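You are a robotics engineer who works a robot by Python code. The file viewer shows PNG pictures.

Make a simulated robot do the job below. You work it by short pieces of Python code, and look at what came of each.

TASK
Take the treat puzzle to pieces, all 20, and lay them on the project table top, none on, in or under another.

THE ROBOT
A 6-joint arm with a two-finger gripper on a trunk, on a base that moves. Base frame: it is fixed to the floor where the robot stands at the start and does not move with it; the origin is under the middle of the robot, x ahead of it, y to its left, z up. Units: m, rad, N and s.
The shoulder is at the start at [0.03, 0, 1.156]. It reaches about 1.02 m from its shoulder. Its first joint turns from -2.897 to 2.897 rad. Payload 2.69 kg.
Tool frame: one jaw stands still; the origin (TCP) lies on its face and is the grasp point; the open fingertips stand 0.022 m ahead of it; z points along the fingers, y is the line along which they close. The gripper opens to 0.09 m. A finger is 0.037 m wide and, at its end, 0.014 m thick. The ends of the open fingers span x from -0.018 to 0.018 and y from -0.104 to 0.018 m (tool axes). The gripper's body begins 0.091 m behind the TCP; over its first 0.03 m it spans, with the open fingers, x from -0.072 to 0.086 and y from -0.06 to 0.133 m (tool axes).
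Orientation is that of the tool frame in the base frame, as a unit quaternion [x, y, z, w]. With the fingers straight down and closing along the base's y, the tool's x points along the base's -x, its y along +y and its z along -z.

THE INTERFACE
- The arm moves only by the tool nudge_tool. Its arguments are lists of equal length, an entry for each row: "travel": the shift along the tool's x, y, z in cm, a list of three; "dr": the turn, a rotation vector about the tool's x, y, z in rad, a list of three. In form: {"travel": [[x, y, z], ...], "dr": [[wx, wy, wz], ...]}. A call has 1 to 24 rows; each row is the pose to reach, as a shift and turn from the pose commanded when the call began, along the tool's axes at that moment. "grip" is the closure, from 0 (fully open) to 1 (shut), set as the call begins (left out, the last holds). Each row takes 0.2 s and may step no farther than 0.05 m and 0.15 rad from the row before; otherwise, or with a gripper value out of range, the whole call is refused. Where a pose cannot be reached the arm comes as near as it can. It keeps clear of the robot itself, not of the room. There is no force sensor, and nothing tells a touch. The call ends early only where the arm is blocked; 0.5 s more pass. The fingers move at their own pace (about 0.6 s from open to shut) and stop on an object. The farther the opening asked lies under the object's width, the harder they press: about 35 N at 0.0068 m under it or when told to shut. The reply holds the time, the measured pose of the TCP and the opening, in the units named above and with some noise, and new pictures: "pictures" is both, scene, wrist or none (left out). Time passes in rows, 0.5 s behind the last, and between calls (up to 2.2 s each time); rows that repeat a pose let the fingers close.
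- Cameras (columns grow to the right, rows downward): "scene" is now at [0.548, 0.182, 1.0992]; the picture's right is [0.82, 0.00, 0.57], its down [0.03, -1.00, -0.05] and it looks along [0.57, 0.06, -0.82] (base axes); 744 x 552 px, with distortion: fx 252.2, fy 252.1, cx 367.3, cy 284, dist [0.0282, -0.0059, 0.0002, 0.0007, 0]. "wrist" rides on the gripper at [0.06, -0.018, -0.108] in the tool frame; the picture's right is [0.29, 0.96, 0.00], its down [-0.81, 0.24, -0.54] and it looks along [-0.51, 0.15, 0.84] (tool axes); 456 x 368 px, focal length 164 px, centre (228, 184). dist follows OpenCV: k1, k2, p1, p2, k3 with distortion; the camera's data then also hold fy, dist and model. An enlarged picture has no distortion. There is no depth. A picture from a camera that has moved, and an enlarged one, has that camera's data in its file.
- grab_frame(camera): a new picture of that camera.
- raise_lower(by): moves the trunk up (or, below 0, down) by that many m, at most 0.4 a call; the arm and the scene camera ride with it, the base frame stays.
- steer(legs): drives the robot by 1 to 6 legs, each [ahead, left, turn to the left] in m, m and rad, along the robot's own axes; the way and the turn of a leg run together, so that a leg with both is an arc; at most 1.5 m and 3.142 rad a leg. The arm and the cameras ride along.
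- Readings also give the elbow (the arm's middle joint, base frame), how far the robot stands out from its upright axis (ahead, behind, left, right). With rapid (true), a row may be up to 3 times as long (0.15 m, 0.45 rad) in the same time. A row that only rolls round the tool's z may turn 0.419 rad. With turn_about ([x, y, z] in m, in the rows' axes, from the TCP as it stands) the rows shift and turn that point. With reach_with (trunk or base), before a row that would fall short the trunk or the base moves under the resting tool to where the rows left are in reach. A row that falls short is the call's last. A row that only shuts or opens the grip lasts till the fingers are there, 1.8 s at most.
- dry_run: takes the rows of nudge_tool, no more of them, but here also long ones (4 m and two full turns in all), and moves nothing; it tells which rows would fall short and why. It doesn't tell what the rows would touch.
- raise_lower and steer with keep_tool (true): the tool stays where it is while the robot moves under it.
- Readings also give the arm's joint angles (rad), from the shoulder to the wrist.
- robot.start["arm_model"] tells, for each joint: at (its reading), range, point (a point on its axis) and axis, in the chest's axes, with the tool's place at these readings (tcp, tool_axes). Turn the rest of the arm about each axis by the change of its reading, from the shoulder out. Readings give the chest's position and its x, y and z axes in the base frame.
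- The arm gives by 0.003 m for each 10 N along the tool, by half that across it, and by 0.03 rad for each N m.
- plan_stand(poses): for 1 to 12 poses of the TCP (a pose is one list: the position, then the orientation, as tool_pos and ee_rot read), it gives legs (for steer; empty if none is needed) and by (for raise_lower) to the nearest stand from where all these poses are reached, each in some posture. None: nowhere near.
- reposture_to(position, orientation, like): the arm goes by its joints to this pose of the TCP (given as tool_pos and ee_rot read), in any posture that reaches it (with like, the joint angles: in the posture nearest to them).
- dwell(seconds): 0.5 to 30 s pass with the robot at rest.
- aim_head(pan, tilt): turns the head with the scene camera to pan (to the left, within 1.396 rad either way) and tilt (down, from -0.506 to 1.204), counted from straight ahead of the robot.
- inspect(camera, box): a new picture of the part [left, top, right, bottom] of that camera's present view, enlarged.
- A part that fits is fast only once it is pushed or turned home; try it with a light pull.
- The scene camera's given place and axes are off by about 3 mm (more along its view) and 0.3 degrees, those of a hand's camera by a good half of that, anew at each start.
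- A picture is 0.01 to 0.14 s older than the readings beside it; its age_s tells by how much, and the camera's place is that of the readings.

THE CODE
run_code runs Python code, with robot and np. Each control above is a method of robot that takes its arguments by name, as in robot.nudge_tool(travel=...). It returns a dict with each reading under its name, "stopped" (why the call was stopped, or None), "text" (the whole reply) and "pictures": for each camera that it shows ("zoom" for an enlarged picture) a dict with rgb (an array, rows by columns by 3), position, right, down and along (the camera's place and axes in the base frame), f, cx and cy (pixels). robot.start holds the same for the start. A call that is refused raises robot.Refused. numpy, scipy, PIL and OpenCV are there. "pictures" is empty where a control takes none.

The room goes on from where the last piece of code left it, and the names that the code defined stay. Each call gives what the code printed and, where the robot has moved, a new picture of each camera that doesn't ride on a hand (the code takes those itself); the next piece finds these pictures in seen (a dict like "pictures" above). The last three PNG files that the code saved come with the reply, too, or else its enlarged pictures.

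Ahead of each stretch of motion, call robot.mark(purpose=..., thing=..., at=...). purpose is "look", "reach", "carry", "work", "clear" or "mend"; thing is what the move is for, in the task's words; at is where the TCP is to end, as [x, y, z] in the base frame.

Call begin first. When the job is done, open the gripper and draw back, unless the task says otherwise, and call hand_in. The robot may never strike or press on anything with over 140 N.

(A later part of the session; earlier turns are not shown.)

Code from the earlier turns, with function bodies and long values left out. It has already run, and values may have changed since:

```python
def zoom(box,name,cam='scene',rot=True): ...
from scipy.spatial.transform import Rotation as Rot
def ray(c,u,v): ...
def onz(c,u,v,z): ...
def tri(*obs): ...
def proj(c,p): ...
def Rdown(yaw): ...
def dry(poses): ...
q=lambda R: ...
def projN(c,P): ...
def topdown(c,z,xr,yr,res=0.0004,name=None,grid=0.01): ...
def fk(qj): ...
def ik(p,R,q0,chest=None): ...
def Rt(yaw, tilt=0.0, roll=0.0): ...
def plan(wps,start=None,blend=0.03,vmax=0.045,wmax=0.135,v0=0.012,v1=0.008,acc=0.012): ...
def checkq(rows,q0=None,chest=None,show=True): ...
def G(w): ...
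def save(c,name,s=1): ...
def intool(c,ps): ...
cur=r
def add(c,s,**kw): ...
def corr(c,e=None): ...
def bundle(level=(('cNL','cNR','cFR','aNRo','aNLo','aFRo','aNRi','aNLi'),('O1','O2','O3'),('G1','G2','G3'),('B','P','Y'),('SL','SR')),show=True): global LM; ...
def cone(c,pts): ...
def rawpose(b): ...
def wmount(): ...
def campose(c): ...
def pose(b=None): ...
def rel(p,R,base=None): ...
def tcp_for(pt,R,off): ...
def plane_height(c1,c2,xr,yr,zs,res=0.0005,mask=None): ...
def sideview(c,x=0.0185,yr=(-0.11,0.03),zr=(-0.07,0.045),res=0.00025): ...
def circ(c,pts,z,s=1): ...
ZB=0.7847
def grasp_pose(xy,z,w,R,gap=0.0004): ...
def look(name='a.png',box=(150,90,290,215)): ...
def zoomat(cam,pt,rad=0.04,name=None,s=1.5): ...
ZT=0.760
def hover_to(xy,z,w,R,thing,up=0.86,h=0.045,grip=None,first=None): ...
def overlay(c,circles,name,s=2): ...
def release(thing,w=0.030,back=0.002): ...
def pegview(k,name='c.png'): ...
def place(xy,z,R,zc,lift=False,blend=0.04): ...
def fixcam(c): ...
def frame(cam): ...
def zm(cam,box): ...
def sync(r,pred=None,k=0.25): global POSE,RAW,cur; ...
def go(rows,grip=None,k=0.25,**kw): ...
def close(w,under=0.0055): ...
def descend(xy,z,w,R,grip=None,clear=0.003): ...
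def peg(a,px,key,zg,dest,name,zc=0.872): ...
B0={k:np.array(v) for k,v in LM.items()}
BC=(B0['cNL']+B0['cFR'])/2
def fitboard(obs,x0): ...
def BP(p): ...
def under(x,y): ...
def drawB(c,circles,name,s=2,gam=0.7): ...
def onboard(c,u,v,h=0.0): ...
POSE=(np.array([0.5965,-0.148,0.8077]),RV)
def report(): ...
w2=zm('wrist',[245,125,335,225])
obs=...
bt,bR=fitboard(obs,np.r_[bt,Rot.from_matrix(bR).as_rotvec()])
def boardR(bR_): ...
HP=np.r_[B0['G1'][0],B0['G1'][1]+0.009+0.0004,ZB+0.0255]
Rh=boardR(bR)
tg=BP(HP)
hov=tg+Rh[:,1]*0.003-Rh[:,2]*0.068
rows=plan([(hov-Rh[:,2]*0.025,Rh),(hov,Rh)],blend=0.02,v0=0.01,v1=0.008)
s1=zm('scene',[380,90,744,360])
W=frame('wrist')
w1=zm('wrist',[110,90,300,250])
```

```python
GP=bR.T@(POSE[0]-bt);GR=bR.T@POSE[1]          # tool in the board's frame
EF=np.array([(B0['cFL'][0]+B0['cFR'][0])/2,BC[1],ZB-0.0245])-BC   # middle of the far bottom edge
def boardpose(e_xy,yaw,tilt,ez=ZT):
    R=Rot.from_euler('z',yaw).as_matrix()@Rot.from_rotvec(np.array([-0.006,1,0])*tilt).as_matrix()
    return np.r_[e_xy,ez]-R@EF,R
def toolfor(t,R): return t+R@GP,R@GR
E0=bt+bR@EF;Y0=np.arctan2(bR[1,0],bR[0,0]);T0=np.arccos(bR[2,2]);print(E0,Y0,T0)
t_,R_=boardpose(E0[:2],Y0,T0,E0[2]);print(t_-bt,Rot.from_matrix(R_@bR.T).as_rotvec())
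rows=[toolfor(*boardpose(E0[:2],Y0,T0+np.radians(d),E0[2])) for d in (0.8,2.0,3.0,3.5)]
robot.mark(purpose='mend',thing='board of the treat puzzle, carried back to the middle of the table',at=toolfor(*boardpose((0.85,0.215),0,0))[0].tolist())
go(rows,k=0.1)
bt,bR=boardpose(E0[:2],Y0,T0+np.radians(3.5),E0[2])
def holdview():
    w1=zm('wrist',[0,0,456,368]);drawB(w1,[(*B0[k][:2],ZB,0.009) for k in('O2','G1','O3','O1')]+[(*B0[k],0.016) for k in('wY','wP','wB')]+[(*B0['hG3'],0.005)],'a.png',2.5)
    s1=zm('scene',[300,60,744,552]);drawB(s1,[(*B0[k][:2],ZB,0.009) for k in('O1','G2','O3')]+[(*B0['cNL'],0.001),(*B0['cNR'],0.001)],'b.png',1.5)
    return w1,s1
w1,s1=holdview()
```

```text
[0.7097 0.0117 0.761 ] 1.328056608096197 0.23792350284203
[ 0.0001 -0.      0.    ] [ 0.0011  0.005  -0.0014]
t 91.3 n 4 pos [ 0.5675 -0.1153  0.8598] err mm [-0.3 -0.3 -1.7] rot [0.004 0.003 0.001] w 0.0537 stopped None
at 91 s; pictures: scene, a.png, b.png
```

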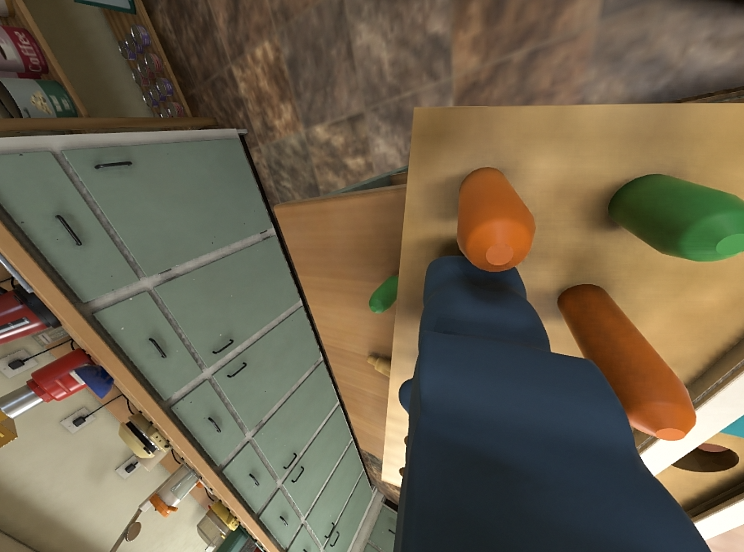

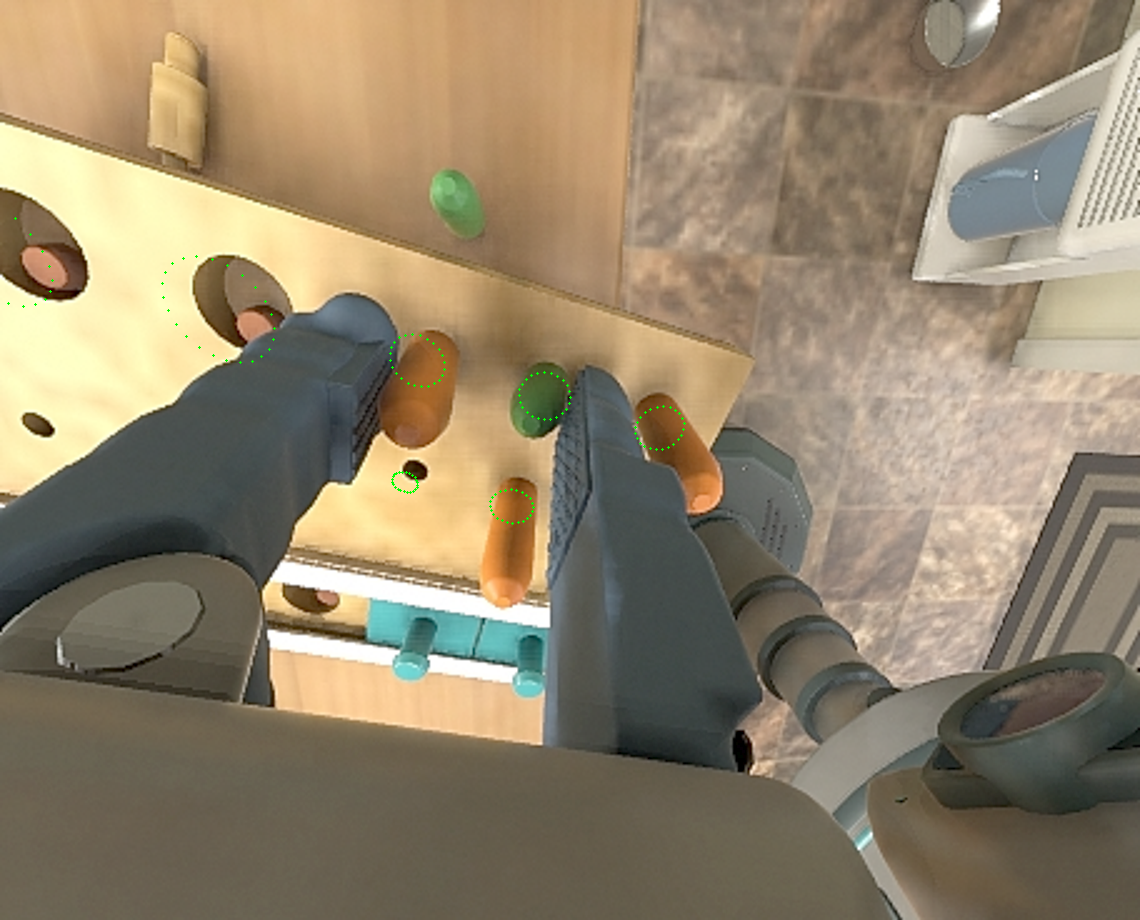

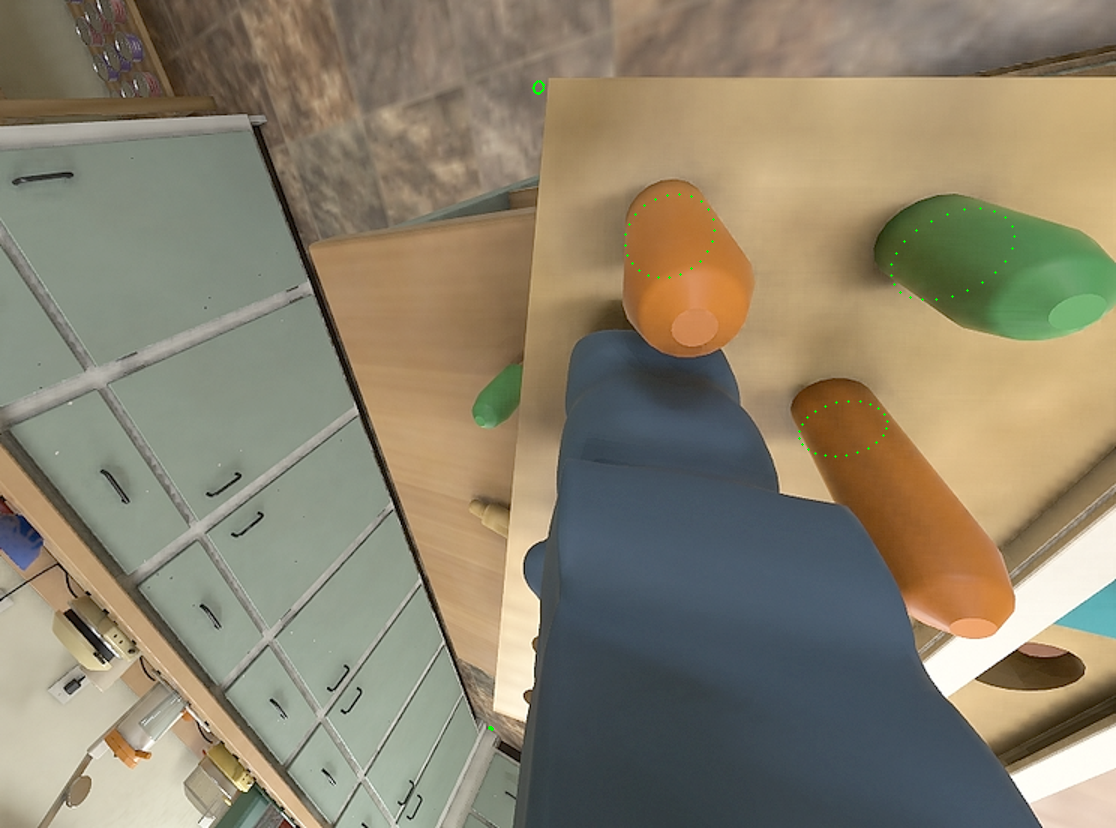

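```python
pred=(bt.copy(),bR.copy())
obs=[(w1,2.5,'cNL',(753,358)),(w1,2.5,'hG3',(415,470)),(w1,2.5,'hA2',(38,425)),(w1,2.5,'O3',(502,598)),(w1,2.5,'O1',(705,503)),(s1,1.5,'cNL',(549,77)),(s1,1.5,'cNR',(494,711)),(s1,1.5,'O1',(695,328)),(s1,1.5,'O3',(973,628)),(s1,1.5,'G2',(1078,312))]
bt,bR=fitboard(obs,np.r_[bt,Rot.from_matrix(bR).as_rotvec()]);report()
print('diff rot (board axes)',np.degrees(Rot.from_matrix(pred[1].T@bR).as_rotvec()))
for k in ('hO2','hG1'): print(k,pred[1].T@(BP(k)-(pred[0]+pred[1]@(B0[k]-BC)))*1000)
print('ball',under(0.742,-0.137))
a=zm('wrist',[110,90,300,250]);drawB(a,[(*B0[k][:2],ZB,0.009) for k in('O2','G1','O3')]+[(*B0[k],0.003) for k in('O2','G1','O3')]+[(*B0['hG3'],0.005)],'a.png',2.5)
```

```text
res [[1.5, 1.4], [-0.6, 0.7], [80.5, 17.8], [-0.9, 3.4], [-0.5, 1.4], [-0.1, 1.4], [-1.0, -0.8], [0.4, -1.1], [-0.4, 1.0], [-0.8, -0.5]]
[ 0.6858 -0.0804  0.81  ] n [0.0443 0.2378 0.9703] tilt deg 13.995749230924362 yaw 75.85973655112912
cNL [ 0.4964 -0.1394  0.8331] bottom [ 0.4953 -0.1453  0.8093]
cNR [ 0.827  -0.2194  0.8375] bottom [ 0.8259 -0.2252  0.8138]
cFL [0.5447 0.0586 0.7824] bottom [0.5436 0.0528 0.7586]
cFR [ 0.8753 -0.0213  0.7868] bottom [ 0.8742 -0.0271  0.7631]
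diff rot (board axes) [-0.7028 -3.1607 -0.2353]
hO2 [  0.0615   1.2762 -10.4523]
hG1 [  0.2584   1.2735 -11.0036]
ball 0.7960200231053893
at 91 s; pictures: a.png
```

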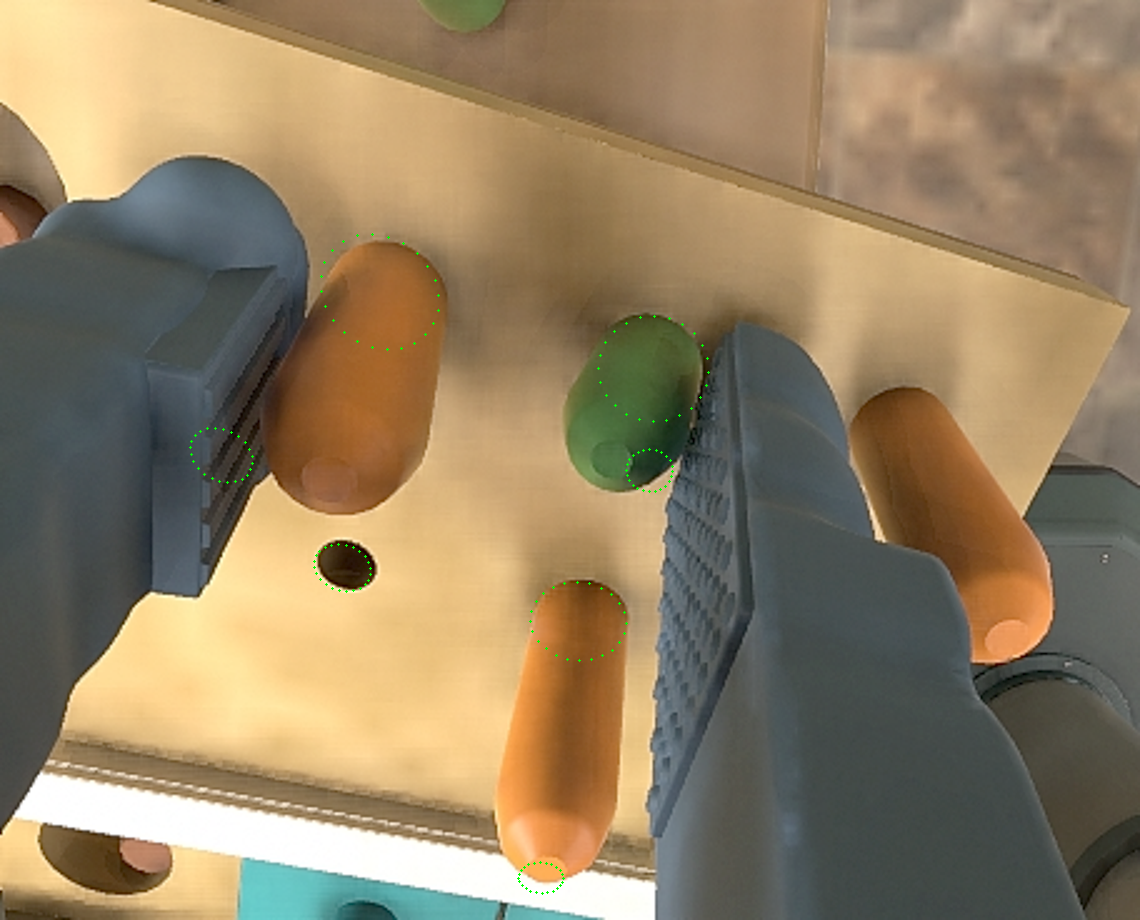

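```python
p,R=POSE
robot.mark(purpose='mend',thing='stuck orange peg, as a handle to swing the board off the lollipop',at=BP(np.r_[B0['O2'][:2],ZB+0.026]).tolist())
go([(p+R[:,1]*0.0005,R),(p+R[:,1]*0.002,R)],grip=G(0.072),k=0.1)
p,R=POSE
Ru=bR@Rt(-np.pi/2+0.006)
tg=BP(np.r_[B0['O2'][0]+0.0094,B0['O2'][1],ZB+0.026]);hov=tg+Ru[:,1]*0.003-Ru[:,2]*0.068
up=p-R[:,2]*0.062
rows=plan([(up,R,0.025)],v0=0.008,v1=0.015);go(rows)
rows=plan([(hov,Ru)],v0=0.02,v1=0.02,wmax=0.145);checkq(rows)
go(rows,grip=G(0.032))
w1=zm('wrist',[110,90,300,250]);drawB(w1,[(*B0[k][:2],ZB,0.009) for k in('O2','G1','O3')]+[(*B0[k],0.003) for k in('O2','G1','O3')]+[(*B0['hG3'],0.005),(*B0['wY'],0.016)],'a.png',2.5)
W=frame('wrist');save(W,'w.png',2);S=frame('scene')
```

```text
t 92.2 n 2 pos [ 0.5665 -0.1153  0.8612] err mm [ 0.7 -0.8 -0.1] rot [0.004 0.001 0.   ] w 0.0716 stopped None
t 93.5 n 4 pos [ 0.5706 -0.0954  0.9188] err mm [ 0.4  1.5 -1.7] rot [0.003 0.001 0.   ] w 0.0716 stopped None
n 13 max step 0.123 
 min [ 0.662   0.6541  0.      1.8129 -0.6211  0.4705 -1.3936  0.    ] 
 max [ 0.6891  0.725   0.      1.9662 -0.4412  0.5319 -0.0468  0.    ] 
 end [ 0.662   0.725   0.      1.8129 -0.4412  0.5319 -0.0468  0.    ]
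t 96.5 n 13 pos [ 0.6233 -0.1024  0.9152] err mm [ 0.2  1.1 -0.3] rot [-0.001 -0.001 -0.006] w 0.0315 stopped None
at 96 s; pictures: scene, a.png, w.png
```

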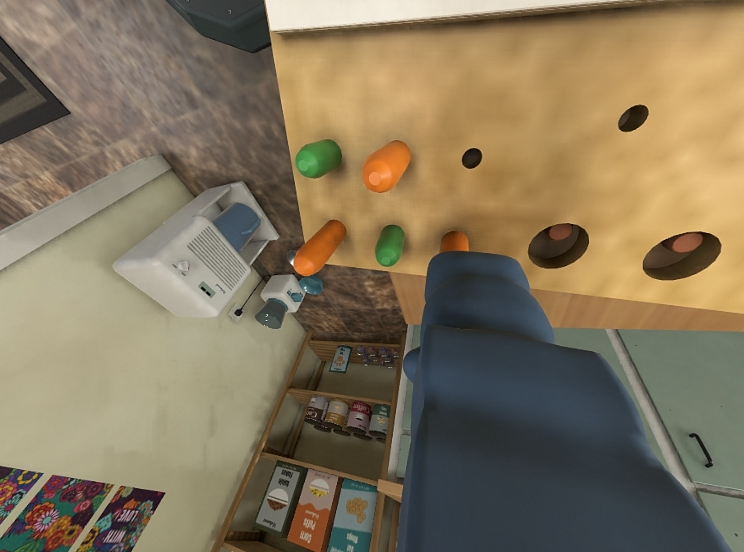

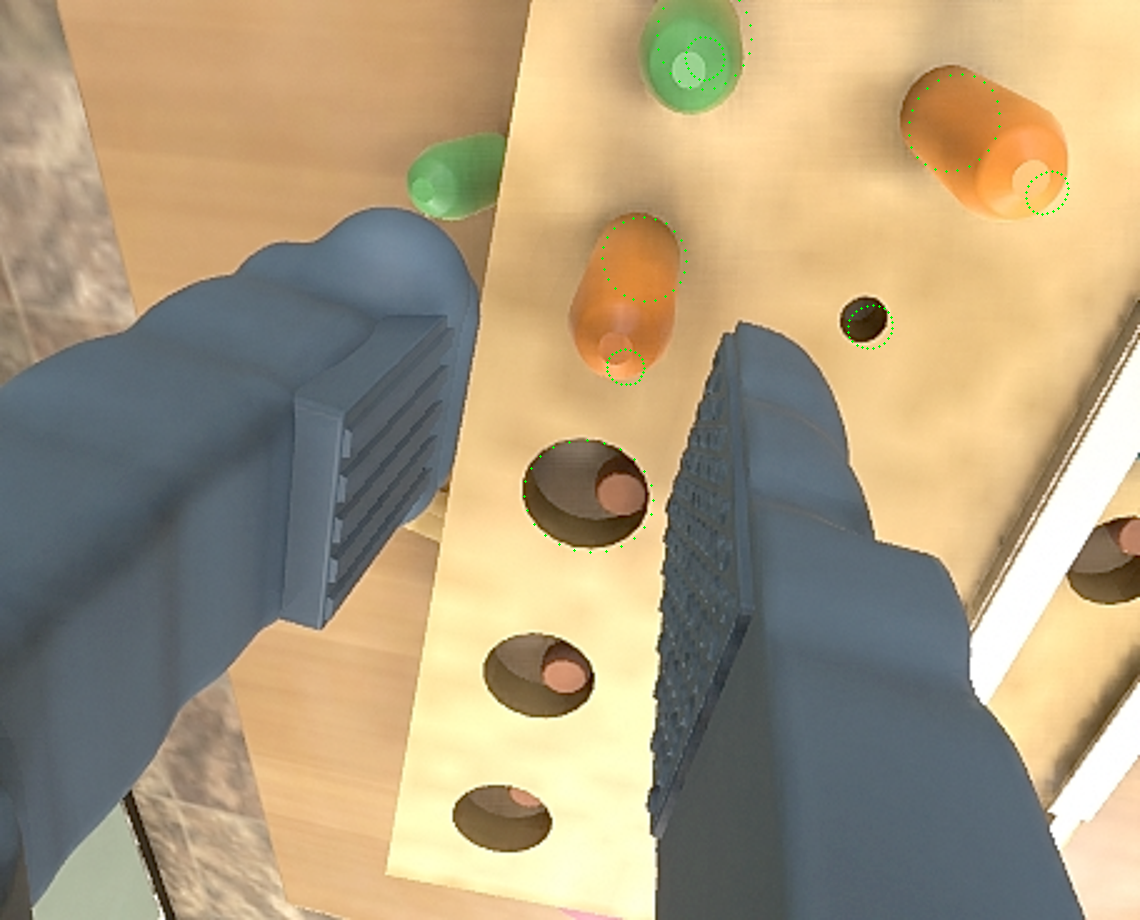

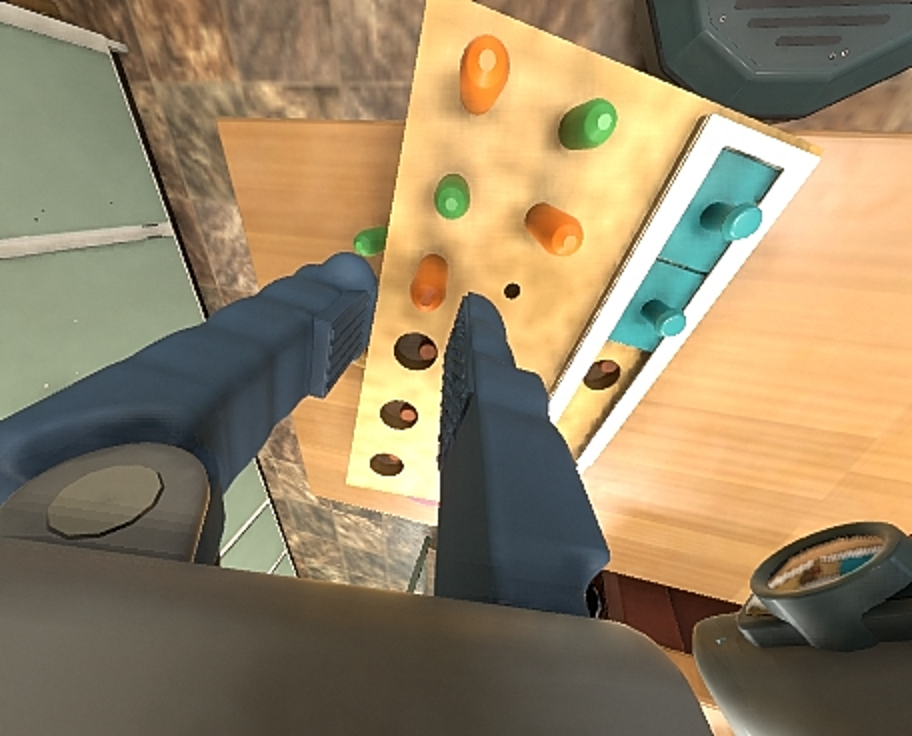

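```python
print(cur['head pan, tilt'],intool(S,POSE)[0])
obs=[(w1,2.5,'hG3',(864,319)),(w1,2.5,'wY',(586,493)),(w1,2.5,'wP',(538,675)),(w1,2.5,'wB',(502,818)),(w1,2.5,'cNR',(386,874)),(W,2,'cFL',(822,154)),(W,2,'O1',(486,61)),(W,2,'G2',(604,122)),(w1,2.5,'O3',(1031,180)),(S,1,'hG3',(472,158)),(S,1,'hA2',(633,118)),(S,1,'O3',(375,180))]
bt,bR=fitboard(obs,np.r_[bt,Rot.from_matrix(bR).as_rotvec()]);report()
top=onboard(w1,615/2.5,347/2.5,0.06);print('O2 top',top-B0['O2'])
Ru=bR@Rt(-np.pi/2+0.006)
mid=B0['O2'][:2]+0.45*(top-B0['O2'])[:2]
tg=BP(np.r_[mid[0]+0.0094,mid[1],ZB+0.026])
go(plan([(tg+Ru[:,1]*0.003-Ru[:,2]*0.010,Ru),(tg,Ru)],blend=0.005,v1=0.004,acc=0.008),k=0.1)
go([POSE]*2,grip=G(0.010),k=0.1)
GP=bR.T@(POSE[0]-bt);GR=bR.T@POSE[1]
E0=bt+bR@EF;Y0=np.arctan2(bR[1,0],bR[0,0]);T0=np.arccos(bR[2,2]);print(E0,Y0,T0)
rows=[toolfor(*boardpose(E0[:2],Y0,T0+np.radians(d),E0[2])) for d in (0.8,2.0,3.0,3.5)]
go(rows,k=0.1)
bt,bR=boardpose(E0[:2],Y0,T0+np.radians(3.5),E0[2])
def holdview():
    w1=zm('wrist',[130,0,456,300]);drawB(w1,[(*B0[k][:2],ZB,0.009) for k in('O2','G1','O3','O1','G2')]+[(*B0[k],0.016) for k in('wY','wP','wB')]+[(*B0['hG3'],0.005)],'a.png',2.5)
    s1=frame('scene');drawB(s1,[(*B0[k][:2],ZB,0.009) for k in('O1','G2','O3')]+[(*B0[k],0.005) for k in('hG3','hA2')]+[(*B0['wY'],0.016)],'b.png',1.5)
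    return w1,s1
w1,s1=holdview()
```

```text
[0.251, 0.599] [ 0.0225  0.0591 -0.0763]
res [[1.1, 0.6], [1.5, -0.9], [1.2, -0.2], [0.4, 0.6], [-0.0, 0.4], [0.2, -0.4], [2.0, 0.5], [0.1, 0.6], [-0.1, -0.7], [0.3, 1.5], [-0.1, 2.3], [1.1, 0.5]]
[ 0.6854 -0.0809  0.8076] n [0.0304 0.2221 0.9746] tilt deg 12.953875732906015 yaw 76.18014611841738
cNL [ 0.4961 -0.1418  0.8274] bottom [ 0.4954 -0.1472  0.8035]
cNR [ 0.8273 -0.2193  0.8347] bottom [ 0.8265 -0.2248  0.8108]
cFL [0.5436 0.0574 0.7805] bottom [0.5428 0.052  0.7567]
cFR [ 0.8747 -0.0201  0.7878] bottom [ 0.874  -0.0255  0.764 ]
O2 top [-0.0009  0.0006 -0.0001]
t 97.7 n 5 pos [ 0.6194 -0.1247  0.8478] err mm [ 0.9 -0.1  1.4] rot [ 0.002  0.003 -0.004] w 0.0315 stopped None
t 98.7 n 2 pos [ 0.6185 -0.1264  0.8472] err mm [-0.1 -1.8  0.6] rot [ 0.     0.001 -0.003] w 0.0165 stopped None
[0.7091 0.0131 0.7604] 1.3295943744167613 0.22608778243340352
t 99.8 n 4 pos [ 0.6202 -0.1196  0.8539] err mm [-0.8 -0.5 -3.4] rot [ 0.003  0.    -0.001] w 0.0165 stopped None
at 100 s; pictures: scene, a.png, b.png
```

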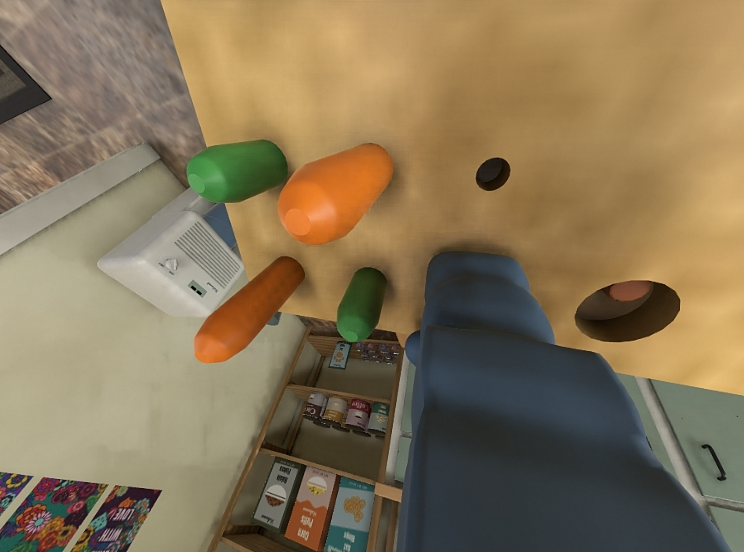

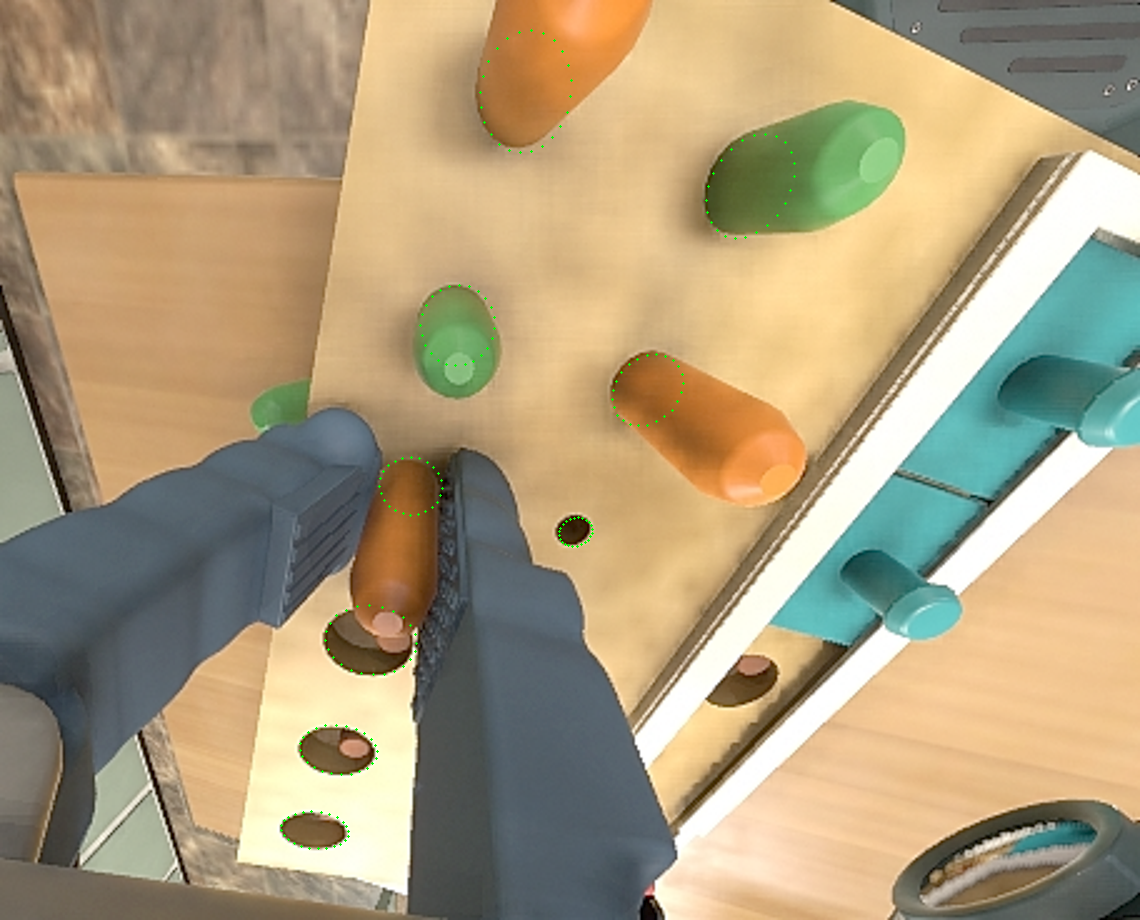

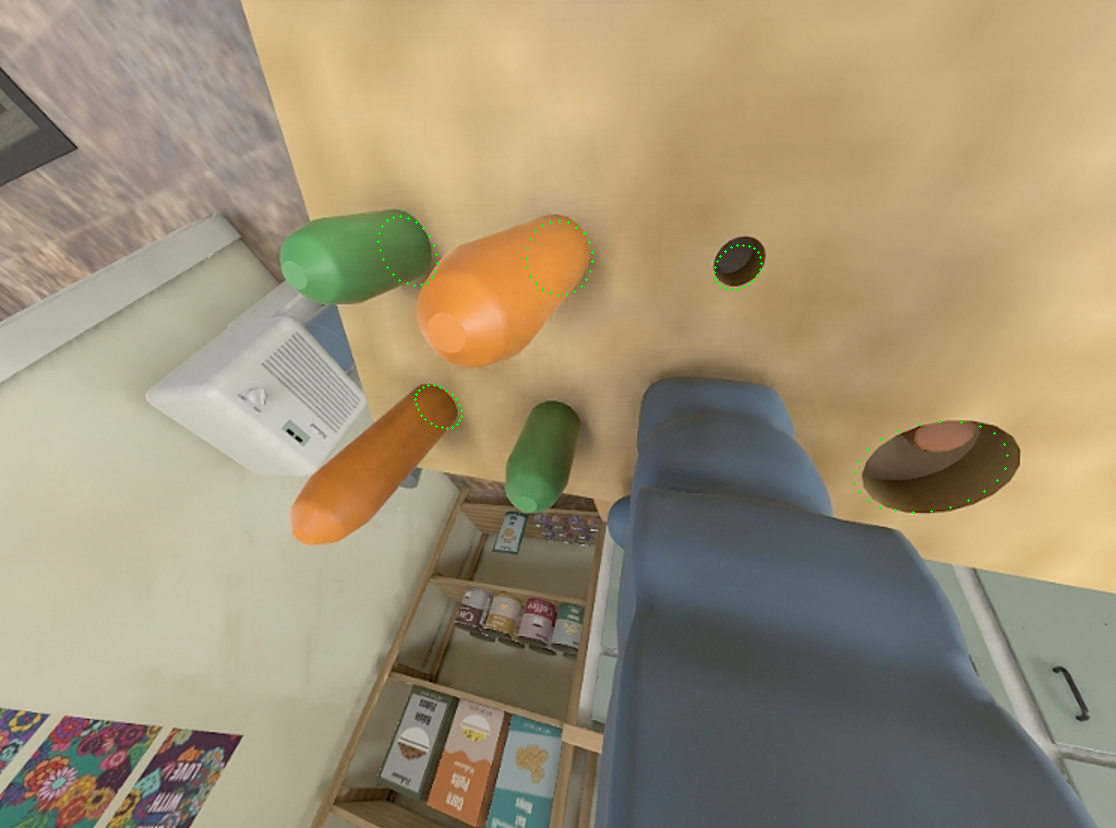

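```python
FRb=B0['cFR']-[0,0,0.0247]-BC
def boardpose_c(c_xy,yaw,tilt,cz=ZT,corner=None):
    R=Rot.from_euler('z',yaw).as_matrix()@Rot.from_rotvec(np.array([-0.006,1,0])*tilt).as_matrix()
    return np.r_[c_xy,cz]-R@(FRb if corner is None else corner),R
C0=bt+bR@FRb;T1=T0+np.radians(3.5);print(C0)
def ease(n): 
    s=np.linspace(0,1,n+1)[1:];v=np.minimum(1,np.minimum(s,1-s+1/n)/0.25);return np.cumsum(v)/v.sum()
poses=[boardpose_c(C0[:2],Y0*(1-s),T1,C0[2]) for s in ease(20)]
rows=[toolfor(*b_) for b_ in poses];checkq(rows);print(rows[-1][0])
robot.mark(purpose='mend',thing='board of the treat puzzle, swung off the lollipop and lid',at=rows[-1][0].tolist())
go(rows,k=0.1)
bt,bR=poses[-1]
w1,s1=holdview();W=frame('wrist');save(W,'w.png',2)
```

```text
[ 0.8738 -0.0264  0.7601]
n 20 max step 0.112 
 min [ 0.152   0.7857  0.      1.615  -0.641   0.4679  0.1433  0.    ] 
 max [ 0.6626  0.9175  0.      1.947  -0.0587  0.8931  1.4594  0.    ] 
 end [ 0.152   0.9175  0.      1.615  -0.0587  0.8931  1.4594  0.    ]
[0.7234 0.1968 0.8573]
t 104.2 n 20 pos [0.7222 0.1965 0.8564] err mm [-1.2 -0.3 -0.9] rot [-0.004 -0.     0.004] w 0.0165 stopped None
at 104 s; pictures: scene, a.png, b.png, w.png
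```

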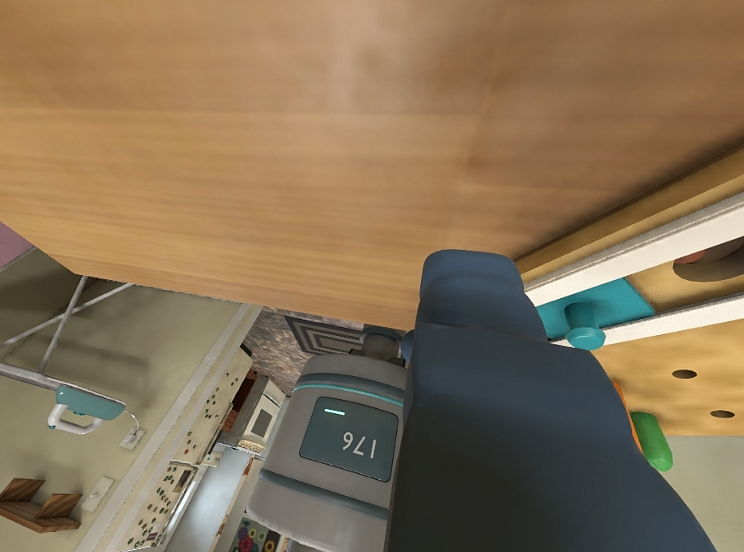

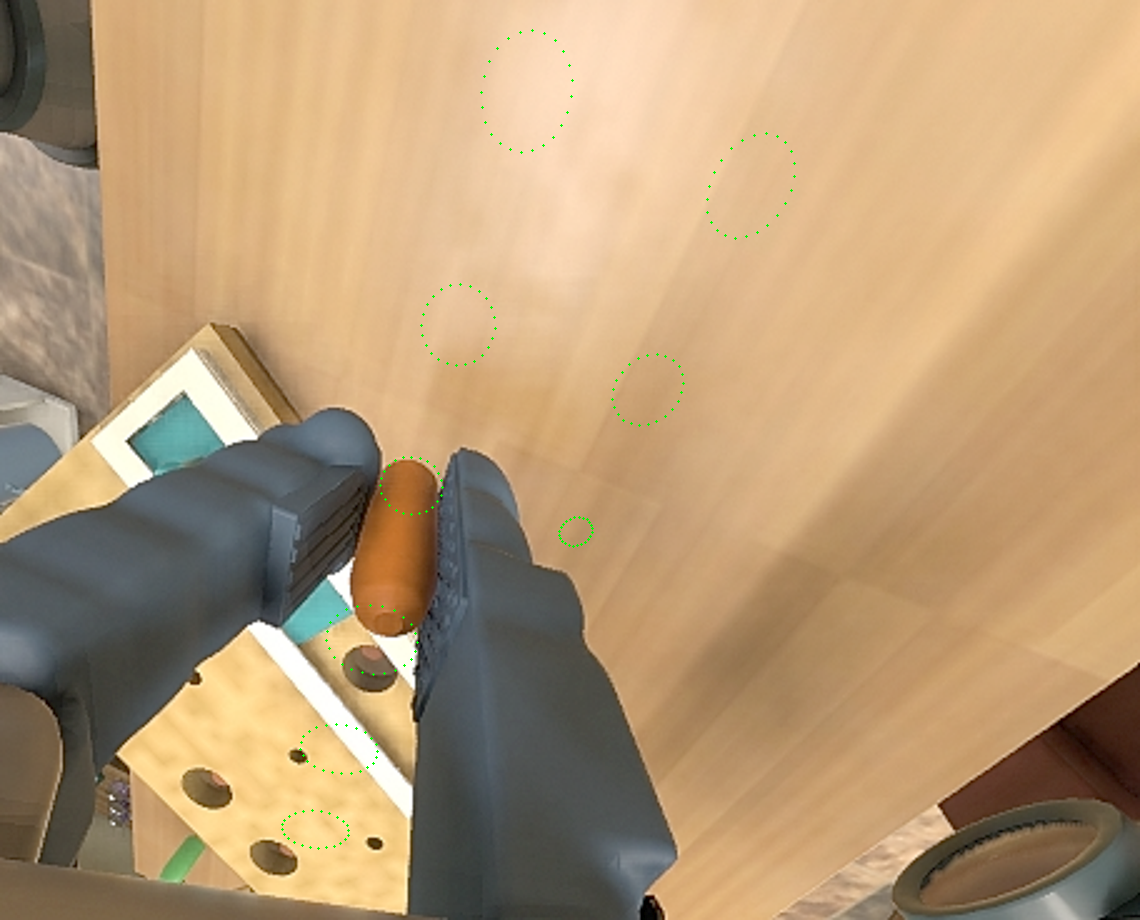

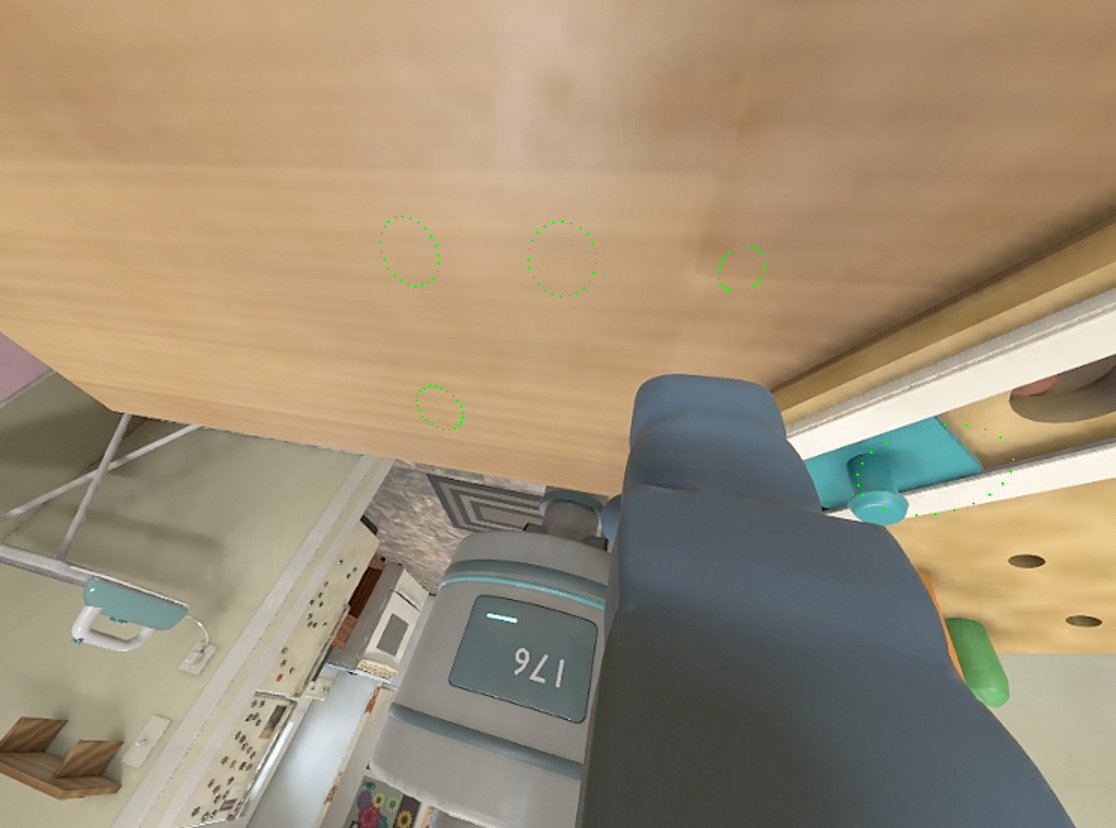

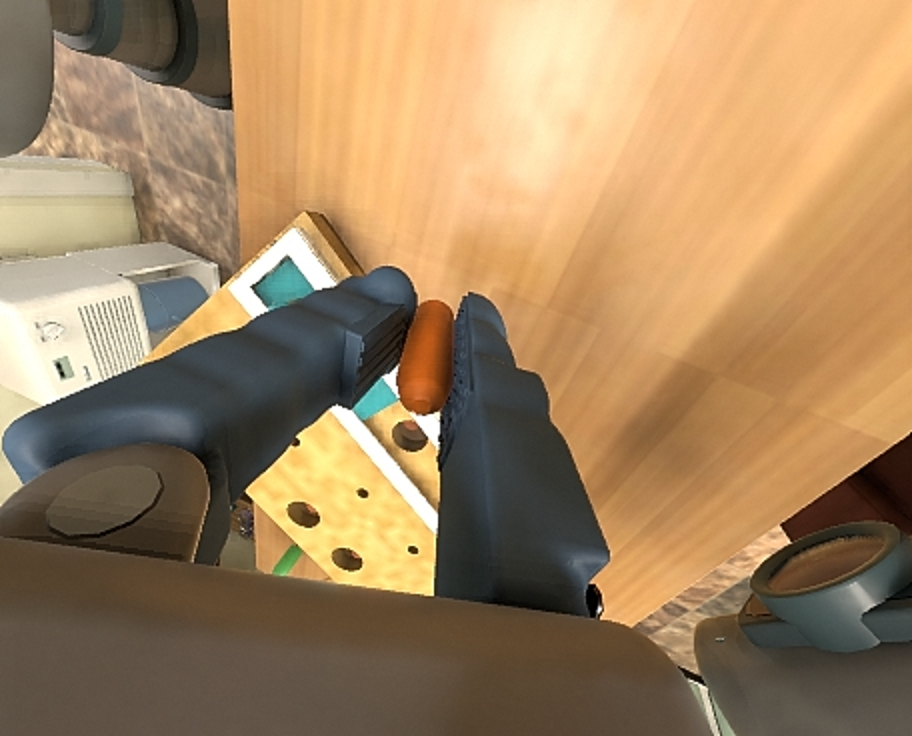

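```python
print(cur['head pan, tilt'],intool(s1,POSE))
w2=zm('wrist',[110,95,240,300]);save(w2,'a.png',2.5)
w3=zm('wrist',[115,205,230,300]);save(w3,'b.png',2.5)
s2=zm('scene',[500,130,744,480]);save(s2,'c.png',1.5)
obs=[(w1,2.5,'cFL',(211,322)),(w1,2.5,'rNL',(92,442)),(w1,2.5,'hG3',(195,678)),(w1,2.5,'hA2',(298,756)),(w1,2.5,'hA1',(375,843)),(w1,2.5,'wY',(206,787)),(w1,2.5,'wP',(273,857))]
bt,bR=fitboard(obs,[0.67,0.0,0.79,0,0,0.7]);report()
for nm,(x,y) in dict(ball=(0.742,-0.137)).items(): print(nm,under(x,y),bR.T@(np.array([x,y,0.79])-bt))
```

```text
[0.251, 0.599] (array([ 0.023 ,  0.0599, -0.0773]), array([[-0.9685,  0.0013,  0.249 ],
       [-0.1413, -0.8263, -0.5452],
       [ 0.2051, -0.5631,  0.8005]]))
res [[-0.0, 0.2], [0.1, -0.1], [-0.7, -0.4], [0.4, 0.2], [0.1, 0.1], [0.0, 0.1], [0.1, -0.2]]
[0.675  0.0191 0.8005] n [0.0967 0.1128 0.9889] tilt deg 8.543623495364239 yaw 51.82165736190357
cNL [0.4772 0.0415 0.8173] bottom [0.4748 0.0387 0.793 ]
cNR [ 0.7457 -0.1674  0.8148] bottom [ 0.7433 -0.1702  0.7906]
cFL [0.6044 0.2057 0.7861] bottom [0.602  0.203  0.7619]
cFR [ 0.8729 -0.0032  0.7837] bottom [ 0.8705 -0.0059  0.7595]
ball 0.7869661692913003 [-0.0789 -0.1493 -0.0215]
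at 104 s; pictures: a.png, b.png, c.png
```

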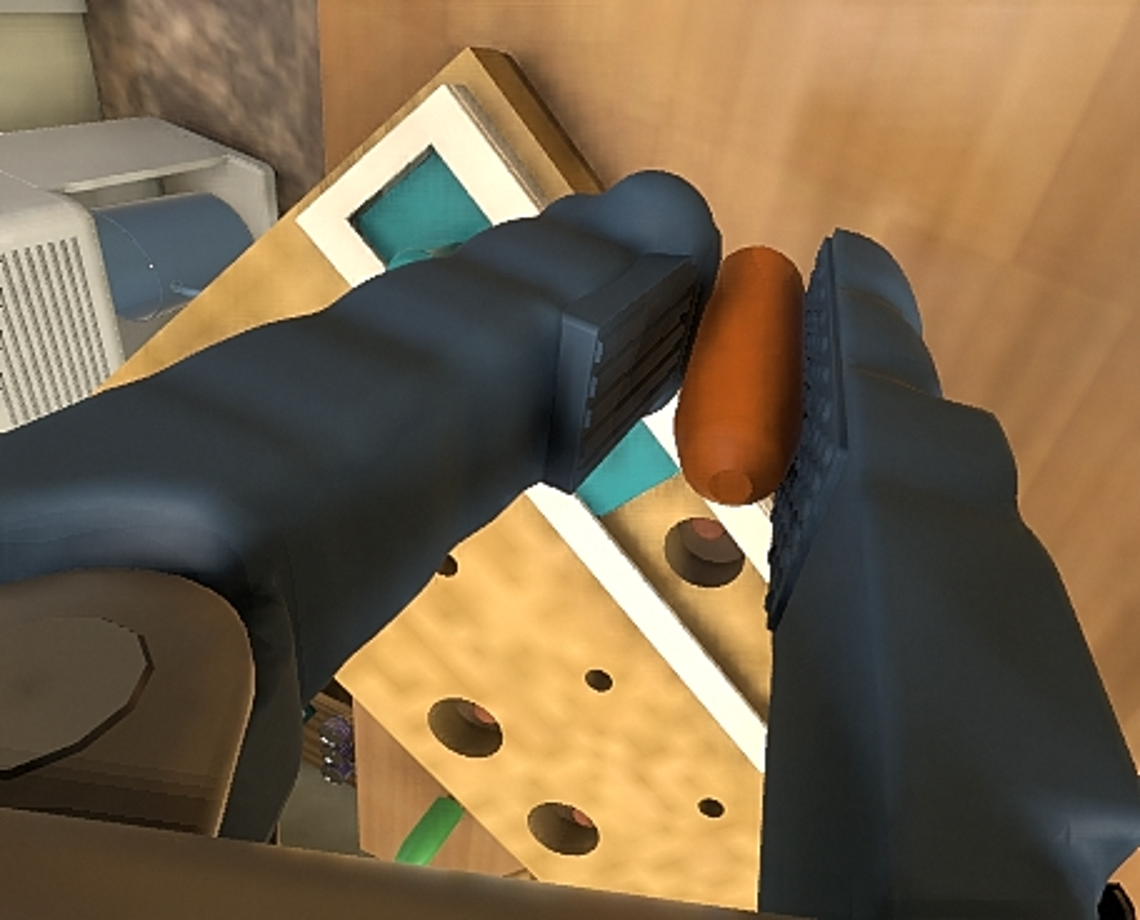

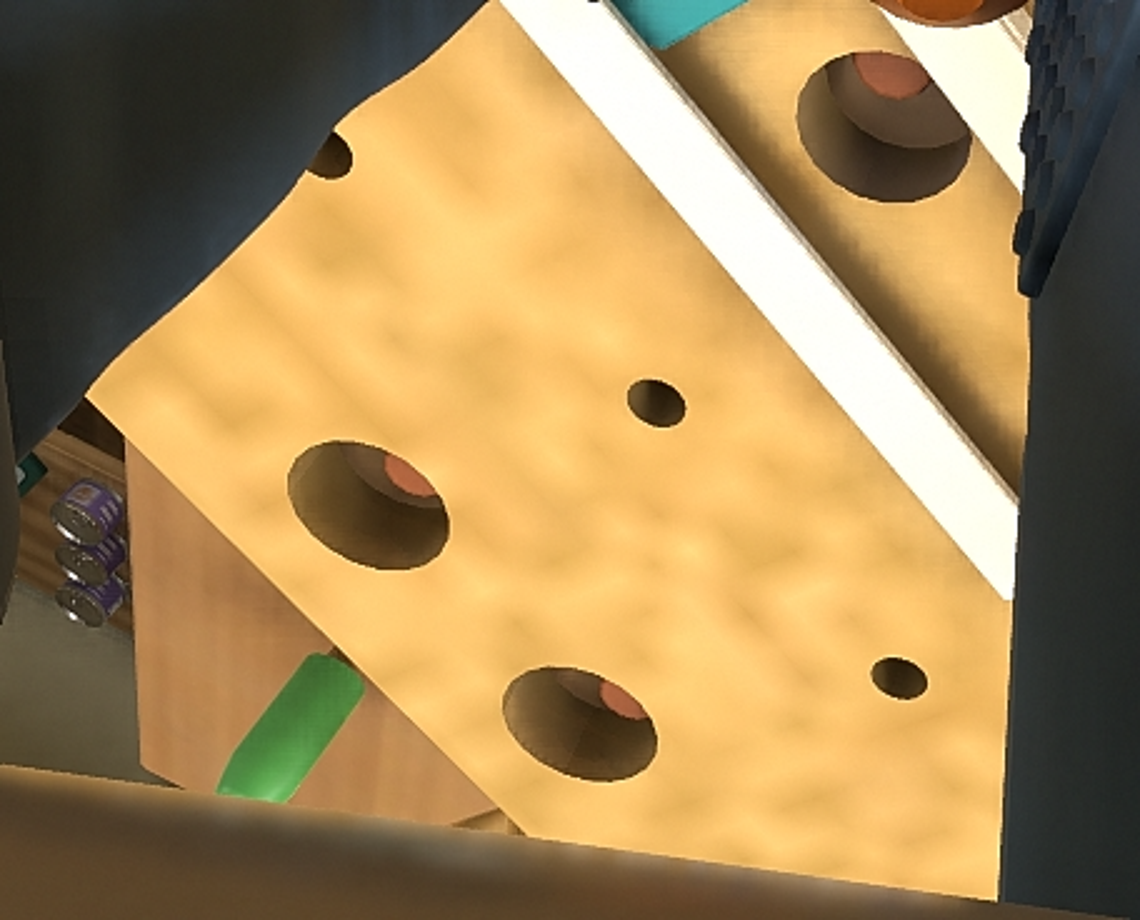

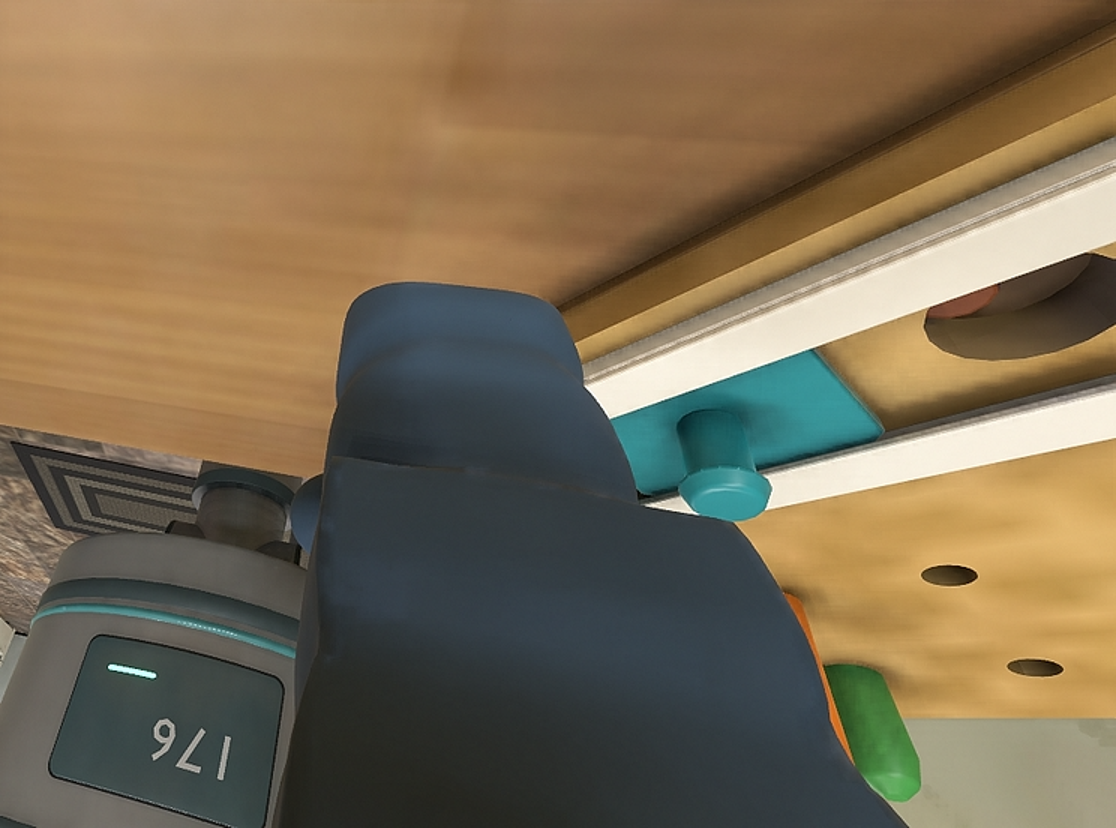

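```python
def toolpt(c,u,v,x=0.0):
    p,R=c['tool'];o,d=ray(corr(c),u,v);o=R.T@(o-p);d=R.T@d;return o+d*(x-o[0])/d[0]
print('top',toolpt(w2,731/2.5,487/2.5),'base rim',toolpt(w2,757/2.5,246/2.5,0.009))
p,R=POSE;R52=Rt(np.radians(52))
dest=np.array([0.61,-0.247,0.885])+R52[:,1]*0.009
rows=plan([(np.array([0.70,0.10,0.89]),Rt(np.radians(-58),0,0.18)),(dest,R52)],blend=0.04,v0=0.02,v1=0.015,wmax=0.142);checkq(rows)
print([r[0].round(3).tolist() for r in rows][:8],Rot.from_matrix(Rt(-np.pi/2).T@R).as_rotvec())
```

```text
top [ 0.     -0.0099 -0.0369] base rim [ 0.009  -0.0124  0.022 ]
n 19 max step 0.214 
 min [ 0.1746  0.7833  0.      1.3259 -0.2336  0.6133 -1.8336  0.    ] 
 max [0.9281 0.9856 0.     1.7752 0.0006 0.8703 1.3765 0.    ] 
 end [ 0.9281  0.9856  0.      1.3259  0.0006  0.829  -1.8336  0.    ]
[[0.72, 0.183, 0.862], [0.715, 0.162, 0.869], [0.709, 0.138, 0.877], [0.703, 0.113, 0.884], [0.697, 0.089, 0.888], [0.69, 0.064, 0.889], [0.683, 0.039, 0.889], [0.675, 0.013, 0.889]] [ 0.287  -0.0008 -0.0056]
at 104 s; pictures: none, as the robot has not moved
```

```python
robot.mark(purpose='carry',thing='orange peg of the treat puzzle',at=[dest[0],dest[1],0.796])
go(rows)
W=frame('wrist');save(W,'w.png',2.5)
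w1=zm('wrist',[60,150,330,300]);save(w1,'a.png',2.5)
S=frame('scene');s1=zm('scene',[480,100,744,500]);save(s1,'b.png',1.5)
```

```text
t 108.6 n 19 pos [ 0.603  -0.2428  0.8844] err mm [ 0.1 -1.4 -0.6] rot [-0.003  0.001 -0.001] w 0.0165 stopped None
at 109 s; pictures: scene, w.png, a.png, b.png
```

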